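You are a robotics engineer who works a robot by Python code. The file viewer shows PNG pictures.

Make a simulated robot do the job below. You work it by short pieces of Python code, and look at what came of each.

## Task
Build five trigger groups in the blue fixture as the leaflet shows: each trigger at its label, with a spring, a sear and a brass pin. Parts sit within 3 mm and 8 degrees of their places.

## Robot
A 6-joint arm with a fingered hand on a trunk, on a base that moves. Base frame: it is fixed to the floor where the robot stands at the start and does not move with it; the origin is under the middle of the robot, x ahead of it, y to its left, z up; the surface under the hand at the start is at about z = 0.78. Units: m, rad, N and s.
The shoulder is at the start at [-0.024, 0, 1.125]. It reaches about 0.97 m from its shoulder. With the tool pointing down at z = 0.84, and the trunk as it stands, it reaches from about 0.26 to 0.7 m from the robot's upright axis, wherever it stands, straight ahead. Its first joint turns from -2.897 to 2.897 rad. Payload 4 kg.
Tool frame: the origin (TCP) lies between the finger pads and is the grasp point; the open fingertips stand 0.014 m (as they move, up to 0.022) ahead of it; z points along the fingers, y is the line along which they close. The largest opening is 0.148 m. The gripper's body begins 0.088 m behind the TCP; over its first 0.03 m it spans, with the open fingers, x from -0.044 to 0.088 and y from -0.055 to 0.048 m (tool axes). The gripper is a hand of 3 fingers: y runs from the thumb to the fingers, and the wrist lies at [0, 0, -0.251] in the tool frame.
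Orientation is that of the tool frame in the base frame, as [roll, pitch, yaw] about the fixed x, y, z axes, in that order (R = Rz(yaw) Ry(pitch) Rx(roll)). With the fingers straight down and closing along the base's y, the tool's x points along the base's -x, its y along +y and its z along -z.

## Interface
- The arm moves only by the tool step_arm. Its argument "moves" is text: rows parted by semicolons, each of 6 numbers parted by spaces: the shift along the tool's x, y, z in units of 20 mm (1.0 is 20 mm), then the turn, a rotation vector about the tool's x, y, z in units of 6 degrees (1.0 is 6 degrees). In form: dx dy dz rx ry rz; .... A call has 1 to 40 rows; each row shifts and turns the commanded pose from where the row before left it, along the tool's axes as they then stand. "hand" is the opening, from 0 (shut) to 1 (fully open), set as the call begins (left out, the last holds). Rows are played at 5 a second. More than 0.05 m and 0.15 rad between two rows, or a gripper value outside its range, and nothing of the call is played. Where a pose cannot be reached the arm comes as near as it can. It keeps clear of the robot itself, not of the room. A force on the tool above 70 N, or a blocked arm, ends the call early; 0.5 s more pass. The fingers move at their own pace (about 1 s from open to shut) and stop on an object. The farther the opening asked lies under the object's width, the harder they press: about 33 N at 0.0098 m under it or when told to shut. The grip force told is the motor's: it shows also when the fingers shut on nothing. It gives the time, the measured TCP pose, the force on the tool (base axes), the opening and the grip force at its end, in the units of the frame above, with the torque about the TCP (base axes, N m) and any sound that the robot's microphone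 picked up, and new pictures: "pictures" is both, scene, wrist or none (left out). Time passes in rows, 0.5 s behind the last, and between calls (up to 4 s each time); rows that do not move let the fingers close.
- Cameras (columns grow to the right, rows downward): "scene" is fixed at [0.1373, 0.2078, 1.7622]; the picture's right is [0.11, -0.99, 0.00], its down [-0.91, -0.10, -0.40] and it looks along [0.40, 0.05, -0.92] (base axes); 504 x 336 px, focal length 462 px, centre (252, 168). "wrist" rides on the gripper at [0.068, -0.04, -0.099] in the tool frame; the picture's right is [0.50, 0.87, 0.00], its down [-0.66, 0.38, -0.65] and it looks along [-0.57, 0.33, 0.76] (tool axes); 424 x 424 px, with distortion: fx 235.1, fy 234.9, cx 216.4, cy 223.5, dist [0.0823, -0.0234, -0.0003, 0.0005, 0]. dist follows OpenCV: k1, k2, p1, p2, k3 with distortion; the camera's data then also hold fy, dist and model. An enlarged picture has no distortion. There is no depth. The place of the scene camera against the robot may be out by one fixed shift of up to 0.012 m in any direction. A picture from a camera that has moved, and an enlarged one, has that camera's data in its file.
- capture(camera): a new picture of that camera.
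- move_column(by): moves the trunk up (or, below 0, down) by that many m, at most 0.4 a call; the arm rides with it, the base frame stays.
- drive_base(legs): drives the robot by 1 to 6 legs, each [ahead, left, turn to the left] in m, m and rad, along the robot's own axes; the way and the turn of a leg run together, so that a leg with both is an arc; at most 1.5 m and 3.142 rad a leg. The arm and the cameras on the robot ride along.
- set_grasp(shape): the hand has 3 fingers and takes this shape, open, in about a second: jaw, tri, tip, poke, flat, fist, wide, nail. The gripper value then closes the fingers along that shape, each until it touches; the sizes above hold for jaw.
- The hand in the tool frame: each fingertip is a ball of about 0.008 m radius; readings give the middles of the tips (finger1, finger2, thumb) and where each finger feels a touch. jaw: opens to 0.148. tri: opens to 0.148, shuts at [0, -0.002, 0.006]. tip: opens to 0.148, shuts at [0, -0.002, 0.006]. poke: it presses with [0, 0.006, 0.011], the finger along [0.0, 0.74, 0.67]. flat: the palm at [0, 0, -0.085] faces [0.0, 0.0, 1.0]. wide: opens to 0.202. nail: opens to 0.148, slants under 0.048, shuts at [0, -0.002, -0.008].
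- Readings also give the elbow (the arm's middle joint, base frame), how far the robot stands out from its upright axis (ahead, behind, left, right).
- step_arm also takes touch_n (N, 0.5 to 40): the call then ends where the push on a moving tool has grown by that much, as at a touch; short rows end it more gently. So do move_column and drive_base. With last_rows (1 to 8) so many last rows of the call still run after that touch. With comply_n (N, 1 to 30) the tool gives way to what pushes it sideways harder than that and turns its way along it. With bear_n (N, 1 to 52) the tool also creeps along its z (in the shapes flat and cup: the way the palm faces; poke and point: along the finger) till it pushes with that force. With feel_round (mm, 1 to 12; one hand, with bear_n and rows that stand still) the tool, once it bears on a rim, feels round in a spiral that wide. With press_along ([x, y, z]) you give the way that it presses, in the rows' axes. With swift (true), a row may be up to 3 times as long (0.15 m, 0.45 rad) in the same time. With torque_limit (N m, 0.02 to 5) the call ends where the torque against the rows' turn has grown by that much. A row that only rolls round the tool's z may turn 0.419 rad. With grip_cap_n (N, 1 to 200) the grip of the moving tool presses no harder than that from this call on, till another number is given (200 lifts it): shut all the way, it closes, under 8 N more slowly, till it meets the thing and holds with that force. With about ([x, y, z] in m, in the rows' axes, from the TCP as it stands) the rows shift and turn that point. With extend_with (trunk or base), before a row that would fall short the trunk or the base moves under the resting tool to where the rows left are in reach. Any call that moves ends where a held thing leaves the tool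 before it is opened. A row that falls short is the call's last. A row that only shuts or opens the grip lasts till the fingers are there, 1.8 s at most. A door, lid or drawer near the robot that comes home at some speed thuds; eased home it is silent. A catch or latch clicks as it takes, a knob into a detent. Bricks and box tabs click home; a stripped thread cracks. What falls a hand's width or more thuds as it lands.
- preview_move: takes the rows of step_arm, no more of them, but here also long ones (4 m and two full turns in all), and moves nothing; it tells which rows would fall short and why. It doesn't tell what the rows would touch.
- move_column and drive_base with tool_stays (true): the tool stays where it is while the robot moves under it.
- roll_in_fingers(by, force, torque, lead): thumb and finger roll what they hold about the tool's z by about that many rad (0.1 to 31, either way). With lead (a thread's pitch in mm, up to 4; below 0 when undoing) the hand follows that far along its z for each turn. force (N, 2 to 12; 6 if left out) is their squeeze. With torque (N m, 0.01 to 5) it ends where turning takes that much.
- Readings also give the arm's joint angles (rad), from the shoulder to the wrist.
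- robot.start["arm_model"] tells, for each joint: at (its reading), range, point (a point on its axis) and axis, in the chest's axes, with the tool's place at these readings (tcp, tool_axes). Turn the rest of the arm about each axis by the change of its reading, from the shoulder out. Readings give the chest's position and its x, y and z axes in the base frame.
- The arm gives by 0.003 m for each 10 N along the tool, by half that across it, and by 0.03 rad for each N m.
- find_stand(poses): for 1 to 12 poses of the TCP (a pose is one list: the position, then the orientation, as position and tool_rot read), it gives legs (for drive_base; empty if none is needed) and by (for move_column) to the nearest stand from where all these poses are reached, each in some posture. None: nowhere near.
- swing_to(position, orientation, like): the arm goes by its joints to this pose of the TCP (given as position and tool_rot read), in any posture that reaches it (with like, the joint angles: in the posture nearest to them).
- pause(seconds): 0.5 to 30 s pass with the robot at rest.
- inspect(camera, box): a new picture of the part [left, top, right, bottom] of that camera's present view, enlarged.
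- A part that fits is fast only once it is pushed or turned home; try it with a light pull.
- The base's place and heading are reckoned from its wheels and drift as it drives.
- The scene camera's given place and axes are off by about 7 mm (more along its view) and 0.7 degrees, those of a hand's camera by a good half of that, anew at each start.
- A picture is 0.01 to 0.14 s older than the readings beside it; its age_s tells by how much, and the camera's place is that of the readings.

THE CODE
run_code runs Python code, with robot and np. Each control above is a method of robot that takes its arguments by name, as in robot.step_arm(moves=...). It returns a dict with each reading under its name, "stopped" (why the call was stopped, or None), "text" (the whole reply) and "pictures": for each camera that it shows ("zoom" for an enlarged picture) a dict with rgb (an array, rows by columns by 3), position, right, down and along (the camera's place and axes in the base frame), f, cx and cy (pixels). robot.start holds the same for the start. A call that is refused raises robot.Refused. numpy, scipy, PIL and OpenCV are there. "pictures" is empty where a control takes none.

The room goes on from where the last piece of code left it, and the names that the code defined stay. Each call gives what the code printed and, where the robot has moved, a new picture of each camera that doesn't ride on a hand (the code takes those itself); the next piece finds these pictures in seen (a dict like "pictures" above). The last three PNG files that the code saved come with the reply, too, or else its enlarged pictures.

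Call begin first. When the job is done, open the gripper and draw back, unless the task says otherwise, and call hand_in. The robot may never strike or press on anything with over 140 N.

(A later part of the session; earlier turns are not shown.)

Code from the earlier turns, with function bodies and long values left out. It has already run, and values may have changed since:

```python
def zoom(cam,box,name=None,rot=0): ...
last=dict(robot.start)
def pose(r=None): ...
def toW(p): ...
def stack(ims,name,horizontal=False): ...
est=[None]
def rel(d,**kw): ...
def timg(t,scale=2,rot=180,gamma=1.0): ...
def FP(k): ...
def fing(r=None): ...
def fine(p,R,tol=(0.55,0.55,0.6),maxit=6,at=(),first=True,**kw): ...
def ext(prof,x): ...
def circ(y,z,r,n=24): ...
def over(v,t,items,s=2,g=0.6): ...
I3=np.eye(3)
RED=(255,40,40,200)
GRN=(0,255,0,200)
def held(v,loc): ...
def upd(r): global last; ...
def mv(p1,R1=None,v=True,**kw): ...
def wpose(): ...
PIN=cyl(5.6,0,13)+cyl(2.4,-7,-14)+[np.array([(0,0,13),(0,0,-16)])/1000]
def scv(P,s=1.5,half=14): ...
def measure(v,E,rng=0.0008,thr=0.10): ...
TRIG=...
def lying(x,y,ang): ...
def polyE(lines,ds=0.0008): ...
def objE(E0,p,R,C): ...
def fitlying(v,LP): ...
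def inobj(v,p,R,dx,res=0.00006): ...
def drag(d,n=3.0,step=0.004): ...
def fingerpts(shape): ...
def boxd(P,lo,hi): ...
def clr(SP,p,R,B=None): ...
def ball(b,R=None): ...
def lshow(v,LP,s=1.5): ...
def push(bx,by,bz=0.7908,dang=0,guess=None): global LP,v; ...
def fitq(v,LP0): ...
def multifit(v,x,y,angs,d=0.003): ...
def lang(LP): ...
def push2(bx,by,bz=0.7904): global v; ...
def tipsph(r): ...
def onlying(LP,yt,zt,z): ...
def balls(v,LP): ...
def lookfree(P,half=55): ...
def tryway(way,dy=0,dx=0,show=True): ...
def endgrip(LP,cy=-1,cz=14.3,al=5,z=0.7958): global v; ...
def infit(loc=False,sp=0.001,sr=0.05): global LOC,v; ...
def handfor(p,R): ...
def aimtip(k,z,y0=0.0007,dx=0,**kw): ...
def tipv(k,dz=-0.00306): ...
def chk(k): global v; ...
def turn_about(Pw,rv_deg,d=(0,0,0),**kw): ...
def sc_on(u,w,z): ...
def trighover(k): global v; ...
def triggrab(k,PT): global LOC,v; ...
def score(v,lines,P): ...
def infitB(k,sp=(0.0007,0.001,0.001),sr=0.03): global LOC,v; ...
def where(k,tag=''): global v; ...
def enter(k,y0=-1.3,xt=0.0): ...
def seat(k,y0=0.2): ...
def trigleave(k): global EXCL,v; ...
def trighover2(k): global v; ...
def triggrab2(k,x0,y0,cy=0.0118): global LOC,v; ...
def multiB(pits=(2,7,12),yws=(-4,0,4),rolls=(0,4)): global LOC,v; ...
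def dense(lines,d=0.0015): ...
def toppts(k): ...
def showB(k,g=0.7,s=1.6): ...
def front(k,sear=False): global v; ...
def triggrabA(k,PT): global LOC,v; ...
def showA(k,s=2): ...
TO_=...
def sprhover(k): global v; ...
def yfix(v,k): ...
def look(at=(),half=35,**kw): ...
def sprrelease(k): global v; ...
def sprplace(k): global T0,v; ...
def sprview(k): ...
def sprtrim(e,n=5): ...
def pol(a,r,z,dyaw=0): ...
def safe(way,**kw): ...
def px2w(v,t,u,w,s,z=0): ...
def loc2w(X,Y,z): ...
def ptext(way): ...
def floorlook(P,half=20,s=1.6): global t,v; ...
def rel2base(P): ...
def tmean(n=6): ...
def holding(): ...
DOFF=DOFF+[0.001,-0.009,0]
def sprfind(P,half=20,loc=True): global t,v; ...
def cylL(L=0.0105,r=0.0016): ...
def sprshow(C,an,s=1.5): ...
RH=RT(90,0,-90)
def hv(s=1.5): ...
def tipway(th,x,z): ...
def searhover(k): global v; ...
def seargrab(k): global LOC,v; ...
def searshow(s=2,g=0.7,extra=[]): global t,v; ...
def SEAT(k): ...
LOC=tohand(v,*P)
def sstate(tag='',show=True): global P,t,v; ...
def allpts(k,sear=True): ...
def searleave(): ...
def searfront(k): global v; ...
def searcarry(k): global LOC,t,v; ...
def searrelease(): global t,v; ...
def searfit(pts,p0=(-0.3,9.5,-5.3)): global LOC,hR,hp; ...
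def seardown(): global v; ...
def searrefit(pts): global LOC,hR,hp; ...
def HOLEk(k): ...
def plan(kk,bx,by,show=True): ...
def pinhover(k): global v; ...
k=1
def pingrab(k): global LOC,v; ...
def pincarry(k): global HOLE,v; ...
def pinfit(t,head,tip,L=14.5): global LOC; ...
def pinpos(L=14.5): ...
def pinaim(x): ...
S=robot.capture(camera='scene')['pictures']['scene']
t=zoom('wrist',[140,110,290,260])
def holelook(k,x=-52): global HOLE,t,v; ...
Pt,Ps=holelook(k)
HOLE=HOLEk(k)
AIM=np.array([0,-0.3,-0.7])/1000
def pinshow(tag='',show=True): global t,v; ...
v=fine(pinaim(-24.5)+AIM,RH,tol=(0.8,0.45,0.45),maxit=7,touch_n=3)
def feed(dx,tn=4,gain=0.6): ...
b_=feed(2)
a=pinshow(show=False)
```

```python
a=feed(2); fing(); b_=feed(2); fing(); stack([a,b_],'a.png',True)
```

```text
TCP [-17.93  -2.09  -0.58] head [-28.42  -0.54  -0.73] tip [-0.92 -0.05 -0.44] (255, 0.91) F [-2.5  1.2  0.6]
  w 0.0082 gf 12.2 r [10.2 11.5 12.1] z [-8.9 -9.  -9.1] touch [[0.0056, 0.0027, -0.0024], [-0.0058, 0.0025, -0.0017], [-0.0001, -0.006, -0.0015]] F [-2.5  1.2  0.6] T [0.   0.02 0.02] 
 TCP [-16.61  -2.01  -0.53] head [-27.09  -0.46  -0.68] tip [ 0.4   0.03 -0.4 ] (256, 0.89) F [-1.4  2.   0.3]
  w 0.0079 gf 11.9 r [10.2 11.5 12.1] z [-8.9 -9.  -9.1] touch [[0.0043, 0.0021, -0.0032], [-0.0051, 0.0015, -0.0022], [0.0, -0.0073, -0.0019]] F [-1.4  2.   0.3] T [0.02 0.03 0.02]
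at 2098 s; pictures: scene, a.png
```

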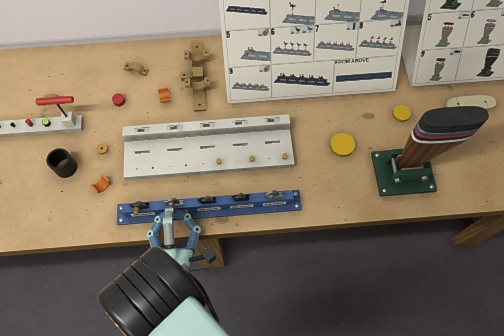

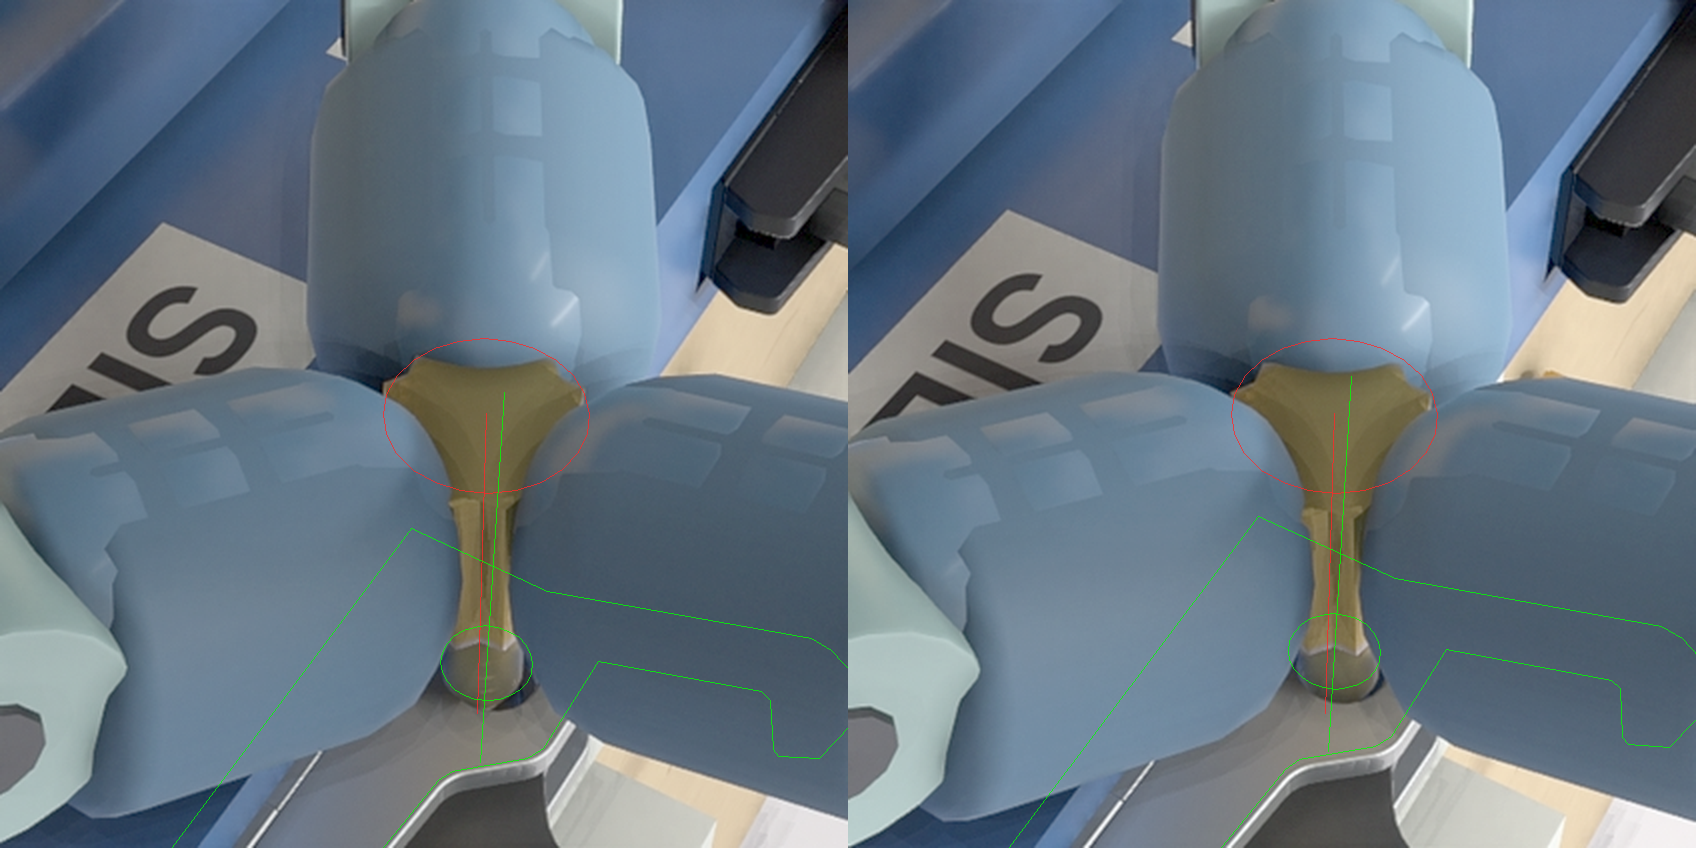

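```python
AIM=np.array([0,0.5,-0.7])/1000
r=rel([0,0.7,0],step=0.0005,v=False); a=pinshow(show=False)
b_=feed(2); fing(); stack([a,b_],'a.png',True)
```

```text
TCP [-16.19  -1.7   -0.44] head [-26.68  -0.15  -0.59] tip [ 0.81  0.34 -0.31] (251, 0.92) F [-2.   1.3 -0.3]
 TCP [-15.03  -1.55  -0.42] head [-25.51   0.01  -0.57] tip [ 1.98  0.49 -0.29] (254, 0.88) F [-3.8  1.5  0.1]
  w 0.0079 gf 12.7 r [10.2 11.5 12.1] z [-8.9 -9.  -9.1] touch [[0.0042, 0.002, -0.0025], [-0.0058, 0.0019, -0.0022], [-0.0007, -0.0065, -0.0017]] F [-3.8  1.5  0.1] T [ 0.   -0.04  0.01]
at 2101 s; pictures: scene, a.png
```

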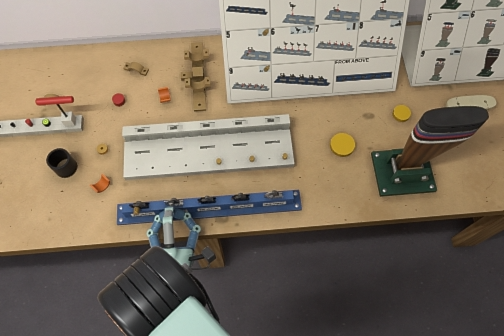

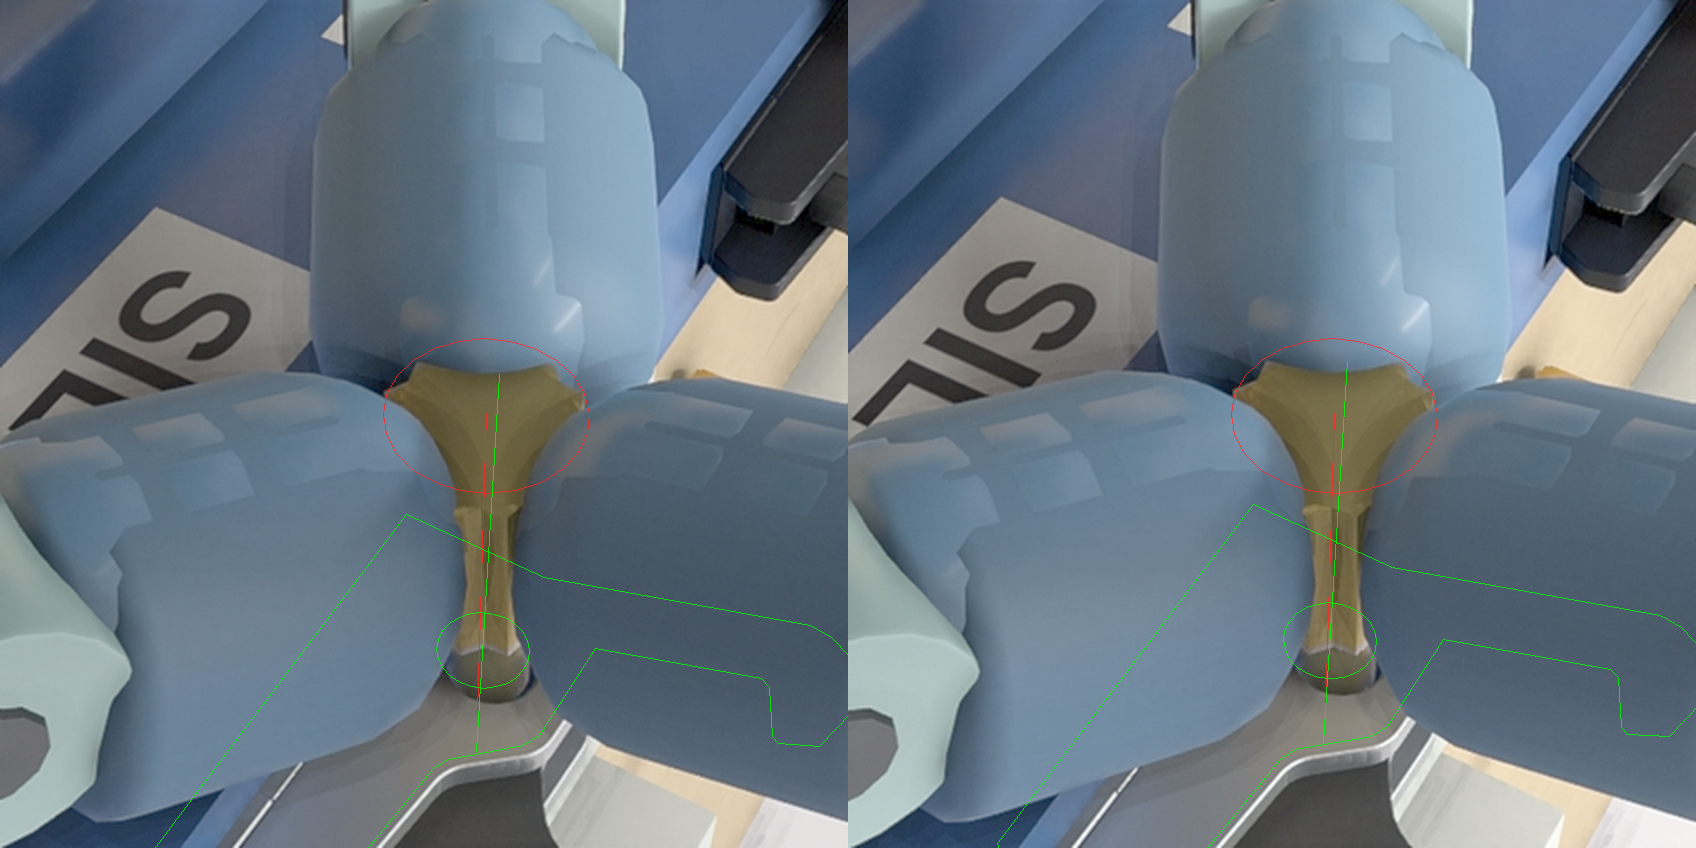

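```python
def scz(k,s=2,half=12):
    global S
    S=robot.capture(camera='scene')['pictures']['scene']
    return scv(FP(k)+[-0.003,0.003,0.01],s=s,half=half)
t=zoom('wrist',[140,110,290,260]); a=over(v,t,[([TRIG[0],TRIG[4]],FP(k)+TO_[k],I3,GRN)],s=2,g=0.6)
stack([a,scz(k)],'a.png',True)
```

```text
at 2101 s; pictures: a.png
```

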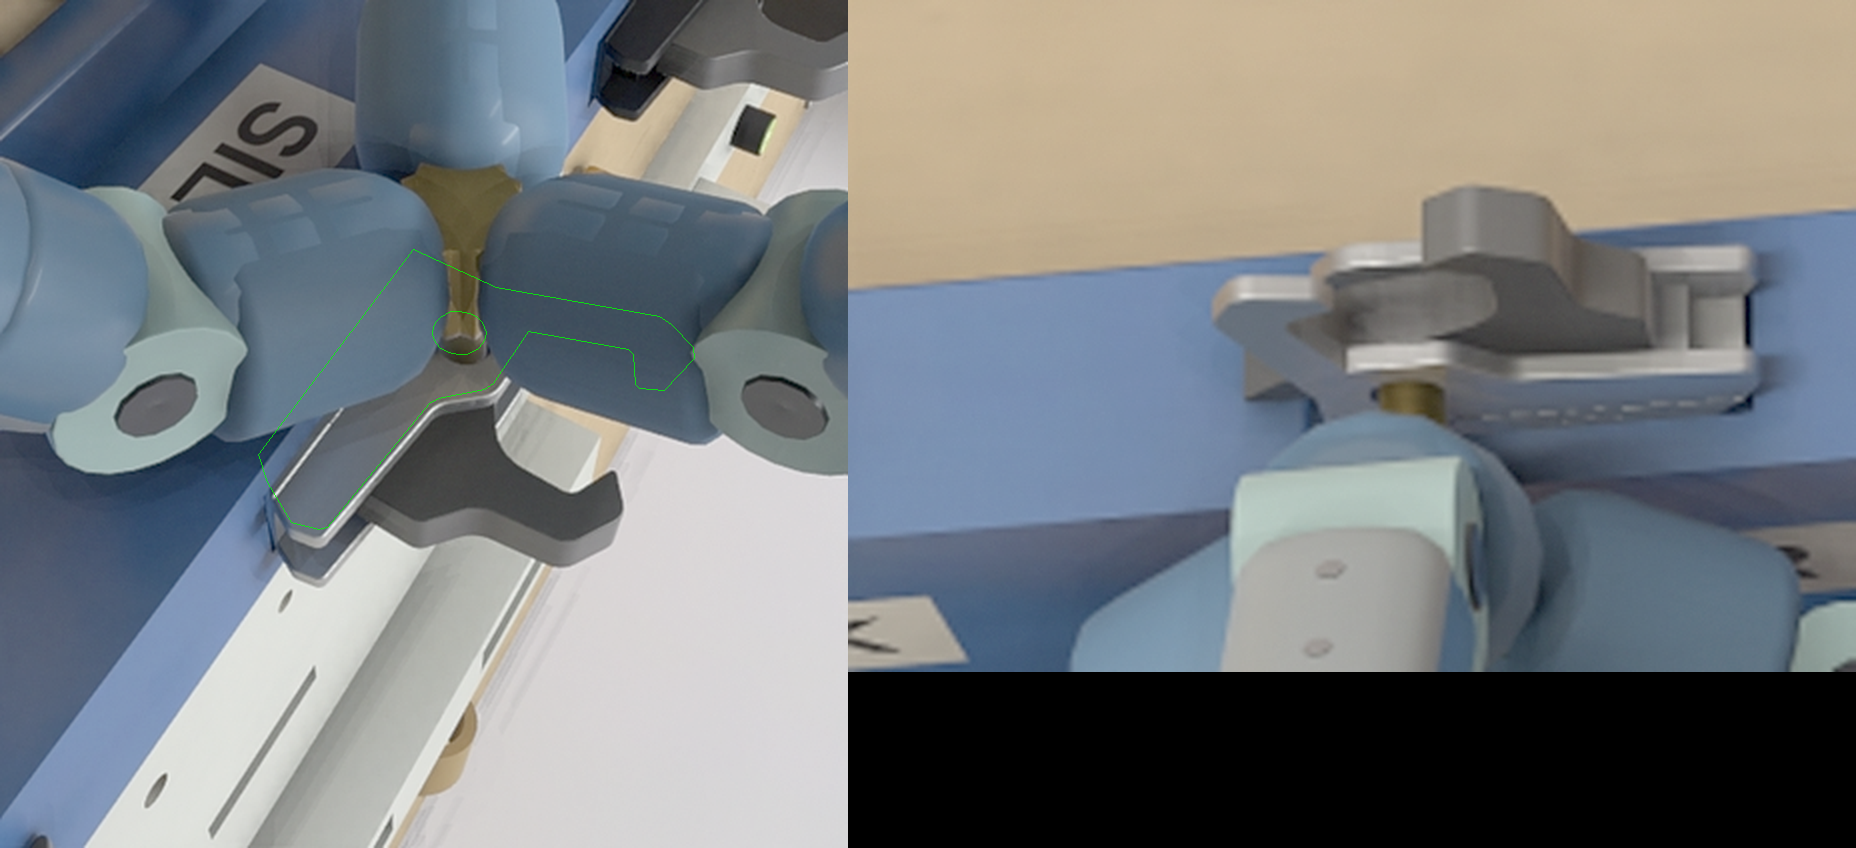

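```python
r=rel([-1.2,0.7,-0.4],step=0.0005,v=False); a=pinshow(show=False); fing()
stack([a,scz(k)],'a.png',True)
```

```text
TCP [-15.04  -1.41  -0.42] head [-25.52   0.16  -0.57] tip [ 1.98  0.62 -0.29] (256, 0.87) F [-3.   0.6  0. ]
  w 0.0079 gf 12.0 r [10.2 11.5 12.1] z [-8.9 -9.  -9.1] touch [[0.0048, 0.0028, -0.003], [-0.0047, 0.0017, -0.0023], [0.0002, -0.0067, -0.002]] F [-3.   0.6  0. ] T [-0.01  0.01  0.  ]
at 2102 s; pictures: scene, a.png
```

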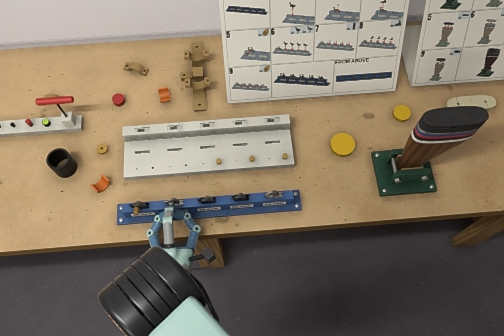

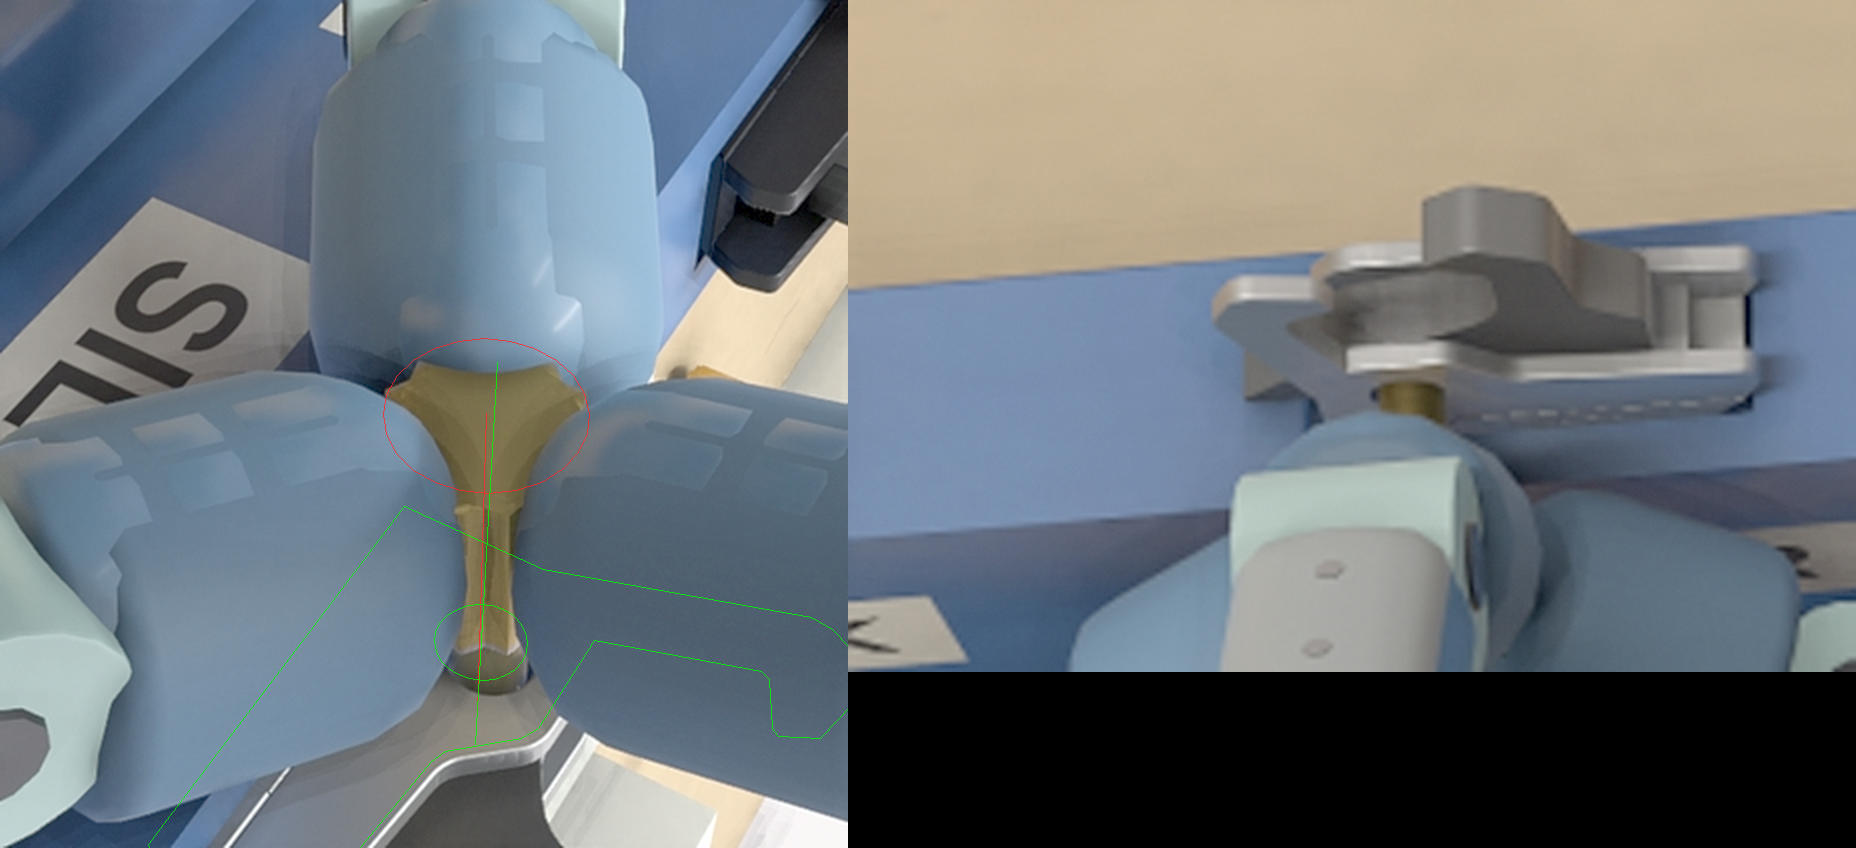

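```python
r=rel([-1.5,0.5,-0.3],step=0.0005,v=False); a=pinshow(show=False); fing()
stack([a,scz(k)],'a.png',True)
```

```text
TCP [-16.17  -0.25  -1.  ] head [-26.65   1.32  -1.14] tip [ 0.84  1.76 -0.87] (249, 0.9) F [ 0.2  0.4 -0.5]
  w 0.0075 gf 11.9 r [10.2 11.5 12.1] z [-8.9 -9.  -9.1] touch [[0.0045, 0.0022, -0.002], [-0.0048, 0.0029, -0.003], [0.0001, -0.0071, -0.0026]] F [ 0.2  0.4 -0.5] T [ 0.04 -0.03 -0.01]
at 2104 s; pictures: scene, a.png
```

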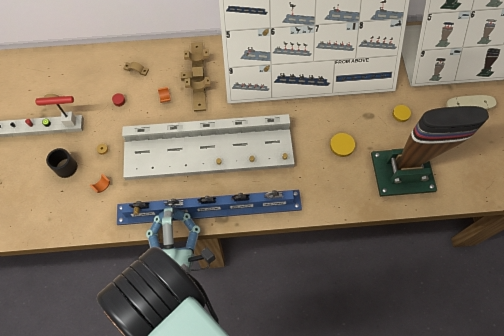

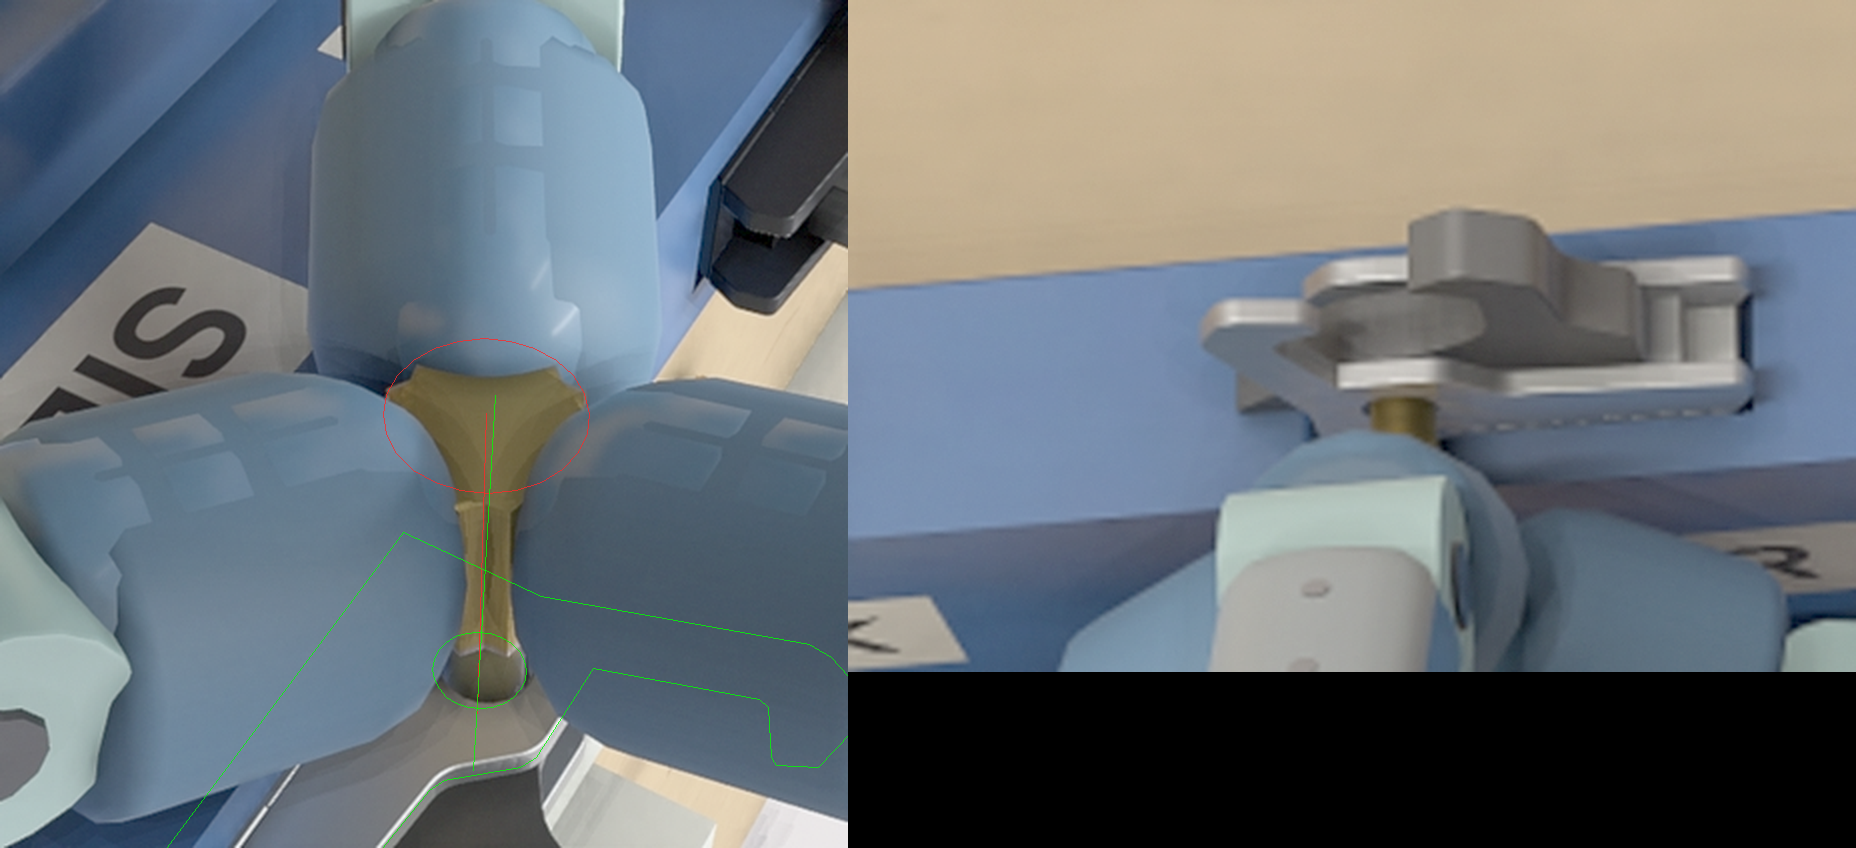

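```python
r=rel([4,0,0],step=0.0007,touch_n=5,v=False); fing(); a=pinshow(show=False)
stack([a,scz(k)],'a.png',True)
```

```text
w 0.0076 gf 12.3 r [10.2 11.5 12.1] z [-8.9 -9.  -9.1] touch [[0.0047, 0.0022, -0.0019], [-0.0049, 0.002, -0.0013], [0.0, -0.0072, -0.0019]] F [-3.8  0.1 -0.1] T [0.   0.01 0.03] 
 TCP [-15.3   -0.6   -1.67] head [-25.79   0.95  -1.88] tip [ 1.71  1.44 -1.45] (218, 0.73) F [-4.3  0.5  0.6]
at 2106 s; pictures: scene, a.png
```

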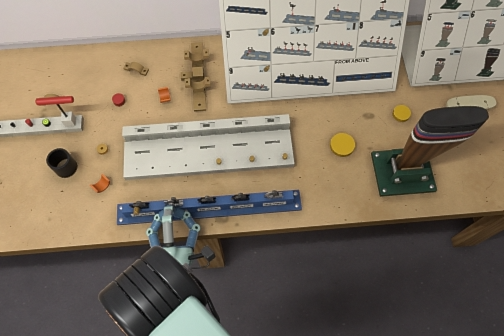

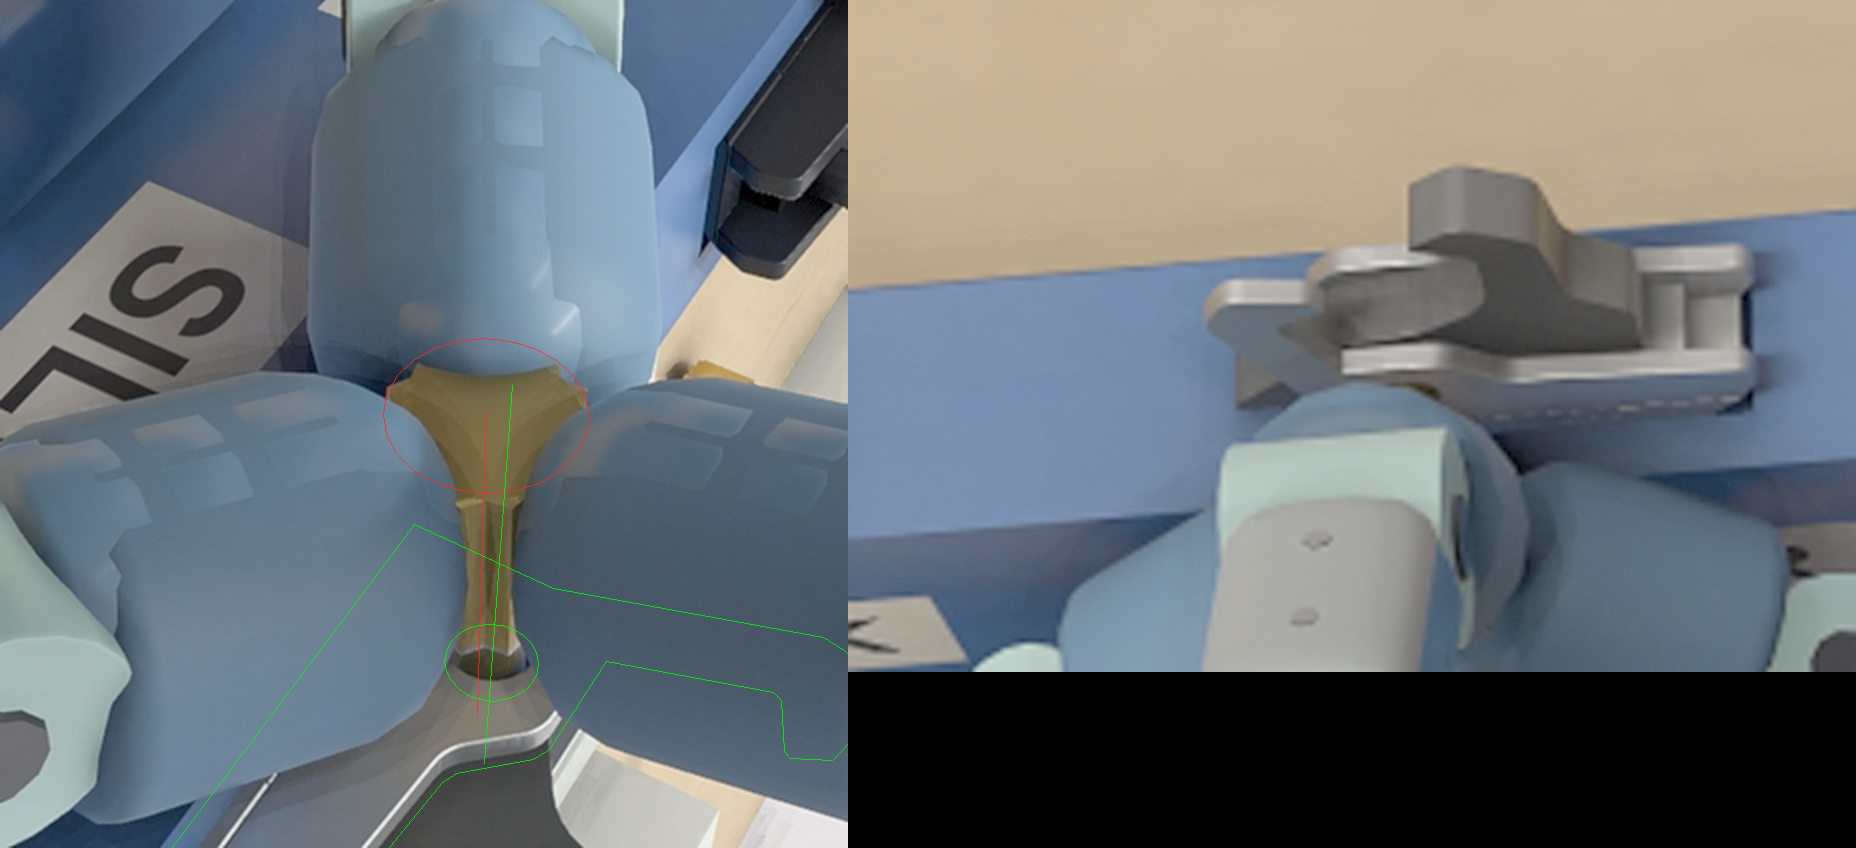

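```python
def enc(): 
    p,R=pose(); return (toW(p)+DOFF-HOLE)*1000
print('enc',np.round(enc(),2))
est[0]=None
r=rel([-2.2,0,0],step=0.0005,v=False); print('enc',np.round(enc(),2)); a=pinshow(show=False); fing()
stack([a,scz(k)],'a.png',True)
```

```text
enc [-12.41  -1.38  -2.12]
enc [-15.06  -1.34  -1.32]
 TCP [-13.77  -0.6   -0.94] head [-24.25   0.97  -1.09] tip [ 3.24  1.42 -0.81] (256, 0.89) F [0.8 0.4 0.4]
  w 0.0074 gf 12.2 r [10.2 11.5 12.1] z [-8.9 -9.  -9.1] touch [[0.005, 0.0036, -0.0013], [-0.0053, 0.0018, -0.0019], [-0.0007, -0.0073, -0.0022]] F [0.8 0.4 0.4] T [-0.01  0.    0.  ] 
at 2107 s; pictures: scene, a.png
```

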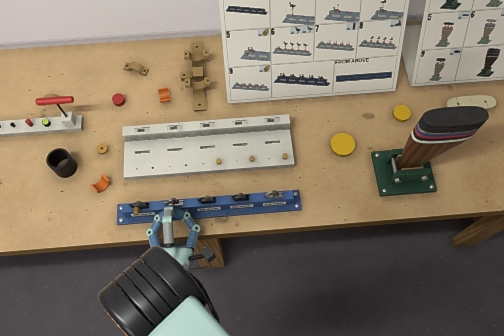

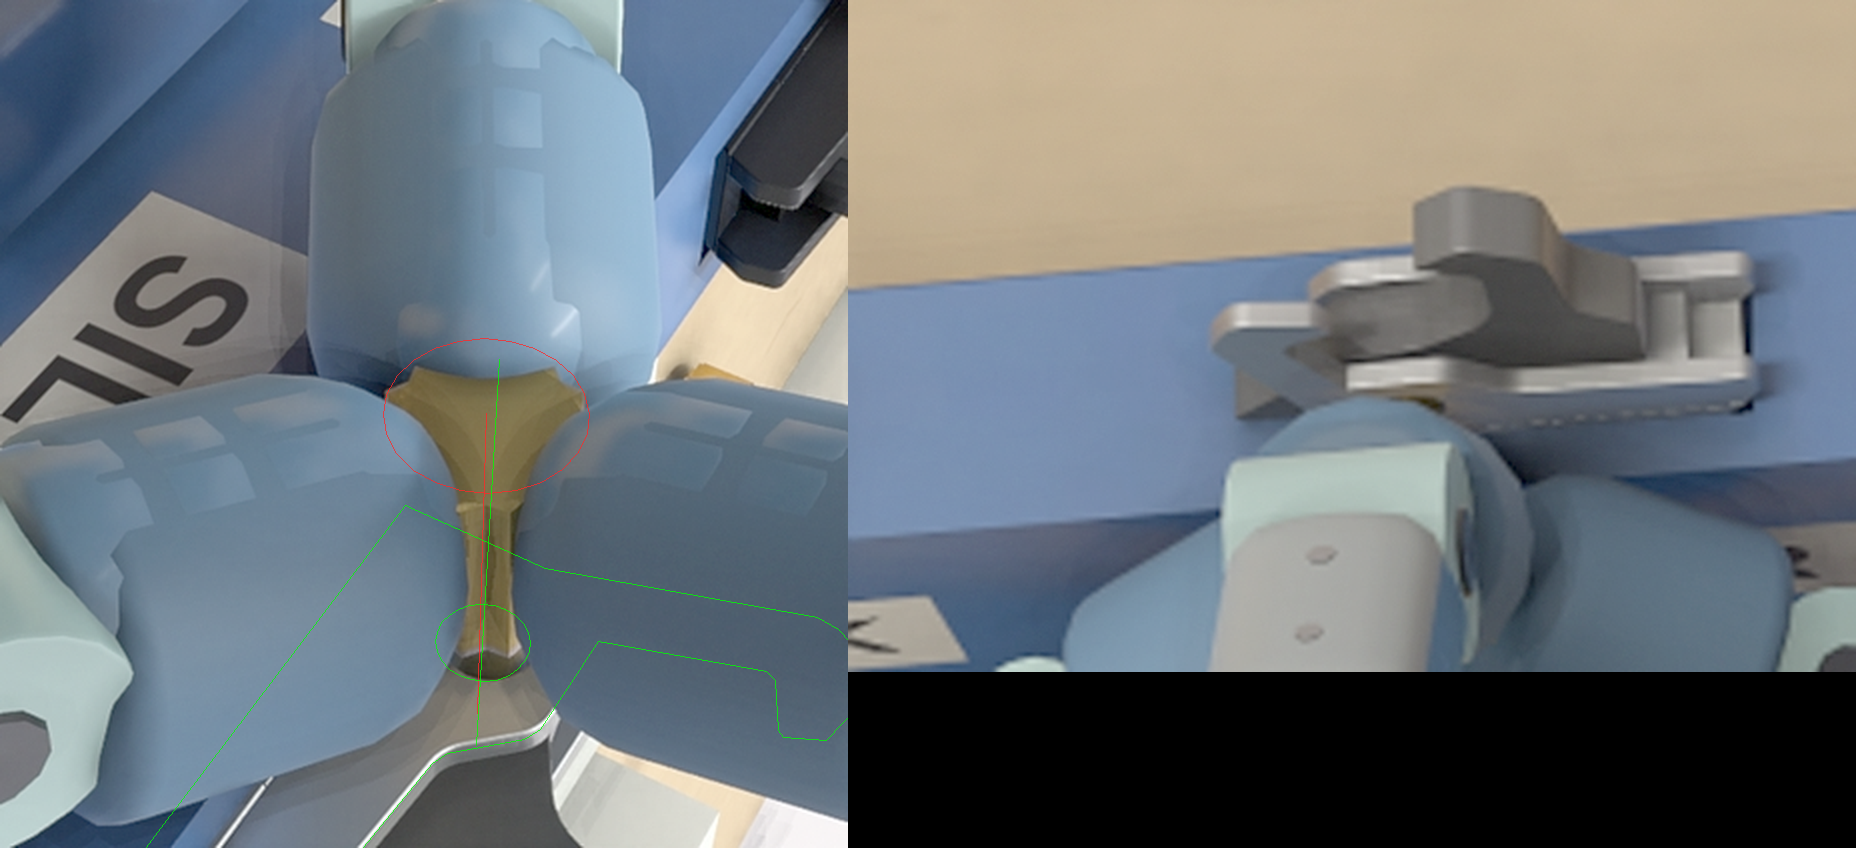

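```python
r=rel([-0.5,0.3,0.9],step=0.0004,v=False); print('enc',np.round(enc(),2)); a=pinshow(show=False); fing()
stack([a,scz(k)],'a.png',True)
```

```text
enc [-14.08  -2.05  -0.62]
 TCP [-14.12  -0.54  -0.3 ] head [-24.61   1.03  -0.44] tip [ 2.89  1.47 -0.17] (252, 0.9) F [ 1.1 -0.3 -1. ]
  w 0.0073 gf 11.9 r [10.2 10.6 12.1] z [-8.9 -9.3 -9.1] touch [[0.005, 0.0022, -0.0022], [-0.0052, 0.002, -0.0027], [-0.0005, -0.0079, -0.002]] F [ 1.1 -0.3 -1. ] T [-0.01 -0.01  0.01]
at 2109 s; pictures: scene, a.png
```

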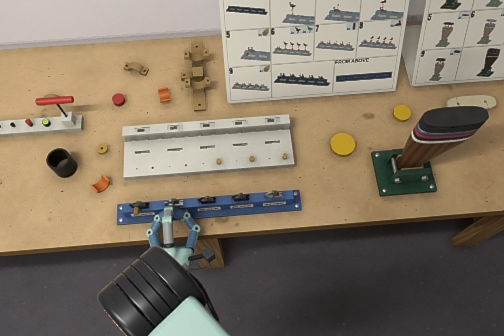

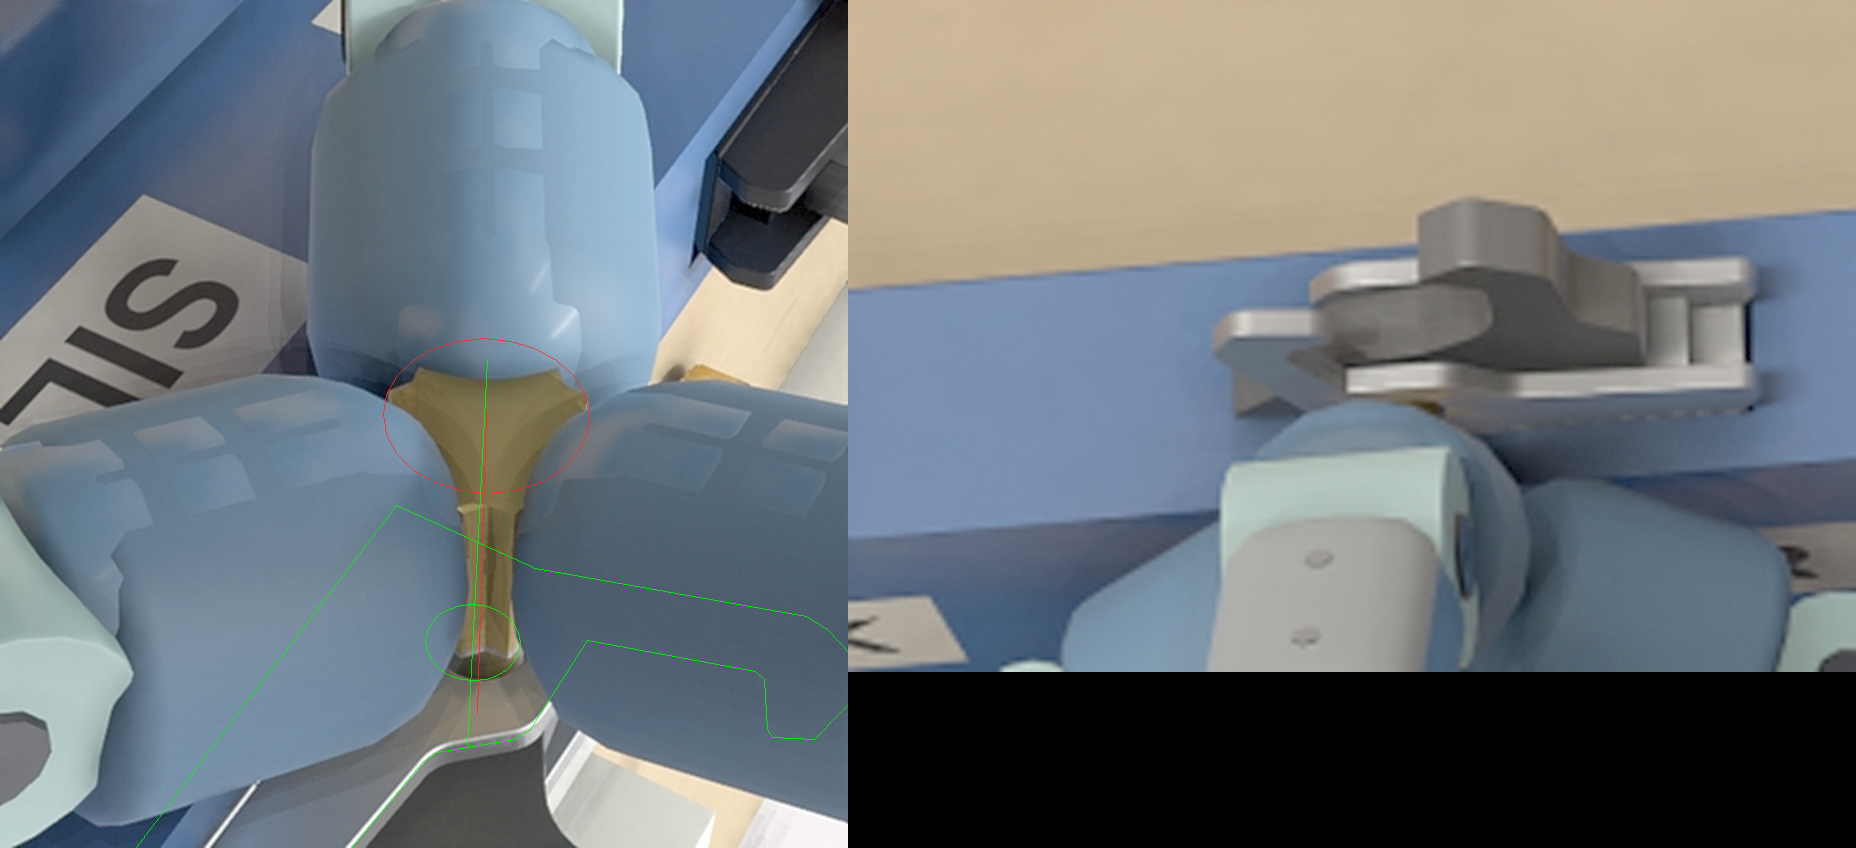

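```python
PA=HOLE+[0,0.0006,-0.0003]
r=rel([1.5,0,-0.5],step=0.0005,v=False); fing()
p,R=wpose()
r=turn_about(np.r_[p[0],PA[1:]],[12,0,0],d=(2.5,0,0),astep=0.02,touch_n=6); fing(); print('enc',np.round(enc(),2))
a=pinshow(show=False)
stack([a,scz(k)],'a.png',True)
```

```text
w 0.0073 gf 12.1 r [10.2 10.6 12.1] z [-8.9 -9.3 -9.1] touch [[0.0052, 0.003, -0.0023], [-0.0044, 0.0022, -0.0015], [-0.0006, -0.0061, -0.0016]] F [-1.7  1.2 -0.5] T [ 0.02 -0.01  0.  ] 
  w 0.0075 gf 11.7 r [ 9.3  9.2 12.4] z [-8.9 -8.8 -9. ] touch [[0.0048, 0.0014, -0.002], [-0.0052, 0.0012, -0.0021], [0.0013, -0.0066, -0.0022]] F [-5.3  1.1  1.9] T [ 0.    0.02 -0.02] 
enc [-11.96  -1.16  -1.12]
 TCP [-11.61  -0.07  -0.9 ] head [-22.09   1.52  -0.76] tip [ 5.41  1.83 -0.3 ] (80, 0.81) F [-4.9  0.9  2.3]
at 2113 s; pictures: scene, a.png
```

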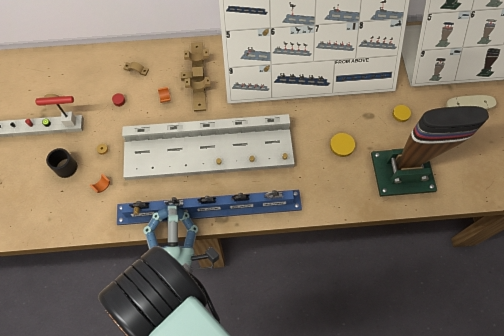

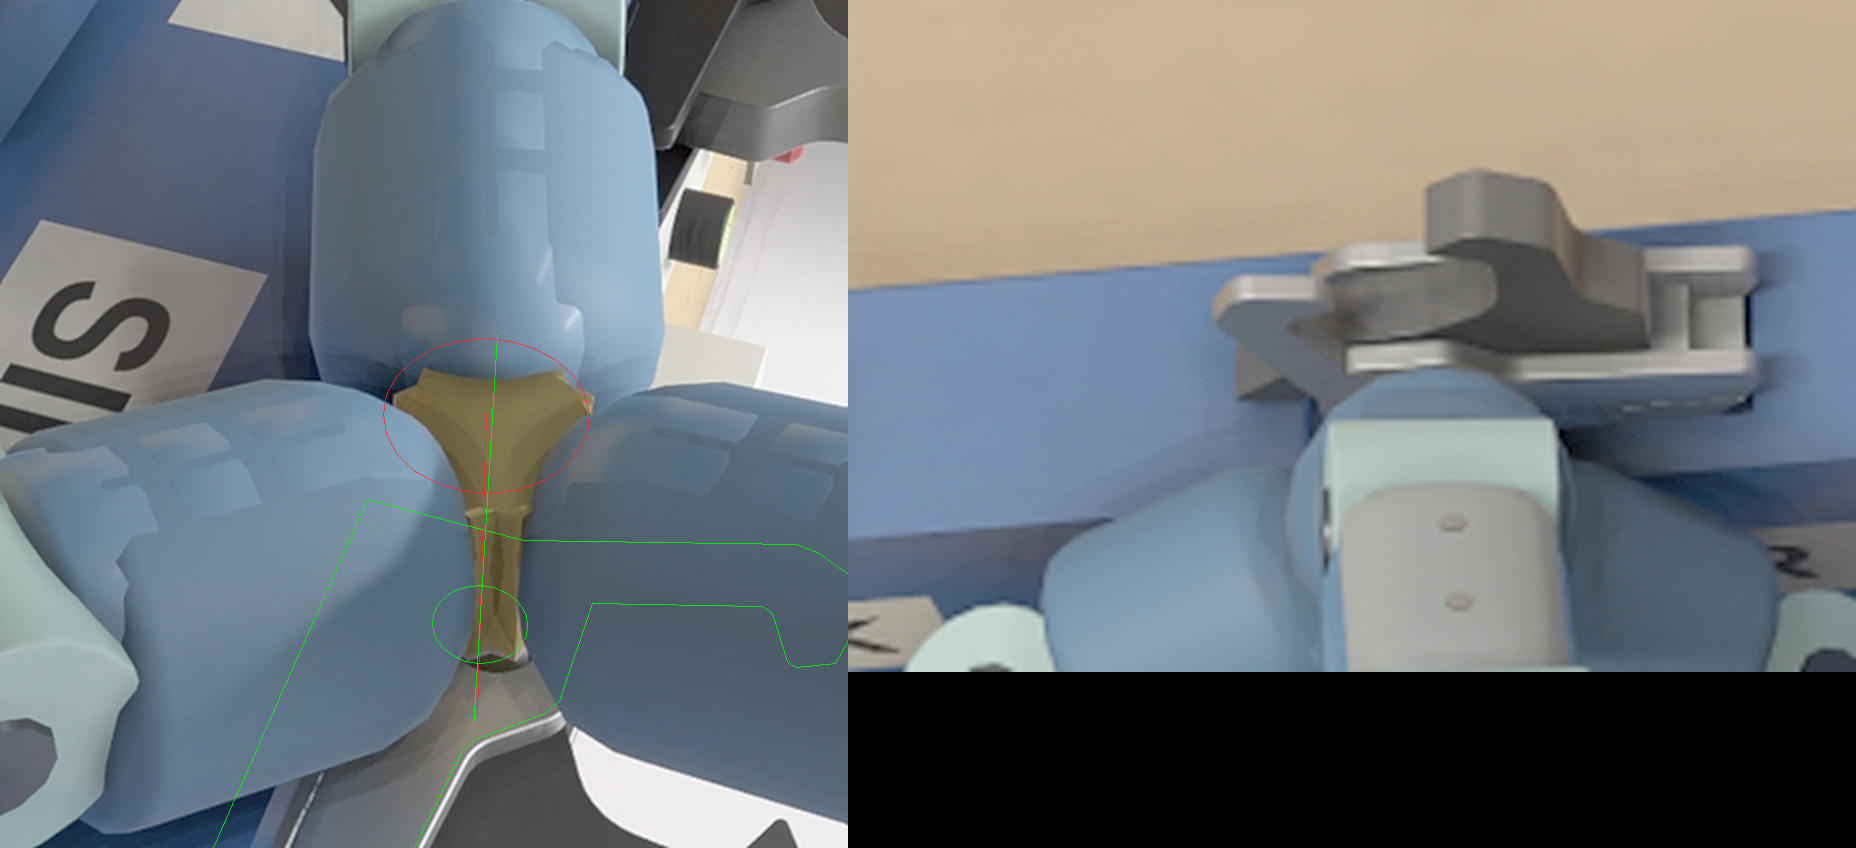

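```python
p,R=wpose()
r=turn_about(np.r_[p[0],PA[1:]],[7,0,0],d=(1.5,0.3,1.0),astep=0.015,touch_n=4); fing(); print('enc',np.round(enc(),2))
def pinpic():
    t=zoom('wrist',[170,180,260,270]); stack([timg(t,2,gamma=0.6),scz(k)],'a.png',True)
upd(robot.pause(seconds=0.5)); fing()
pinpic()
```

```text
t 2115.2 pW [504.5 326.9 830.3] F [-1.2  0.  -0.7] gf 12.0 stopped in row 9: the force on the tool changed by as much a
  w 0.0074 gf 12.0 r [ 9.3  9.2 12.4] z [-8.9 -8.8 -9. ] touch [[0.0051, 0.0019, -0.0021], [-0.0056, 0.001, -0.0019], [0.001, -0.007, -0.0018]] F [-1.2  0.  -0.7] T [0.02 0.05 0.  ] stopped in row 9: the force on the tool changed by as much as was asked; the commanded pose now lies on the row's line, as far along as the tool got
enc [-11.36  -2.21  -0.22]
  w 0.0074 gf 12.5 r [ 9.3  9.2 12.4] z [-8.9 -8.8 -9. ] touch [[0.0058, 0.0013, -0.002], [-0.0049, 0.0004, -0.0025], [0.0007, -0.0072, -0.0028]] F [-0.9  0.2 -0.6] T [0.03 0.   0.01]
at 2116 s; pictures: scene, a.png
```

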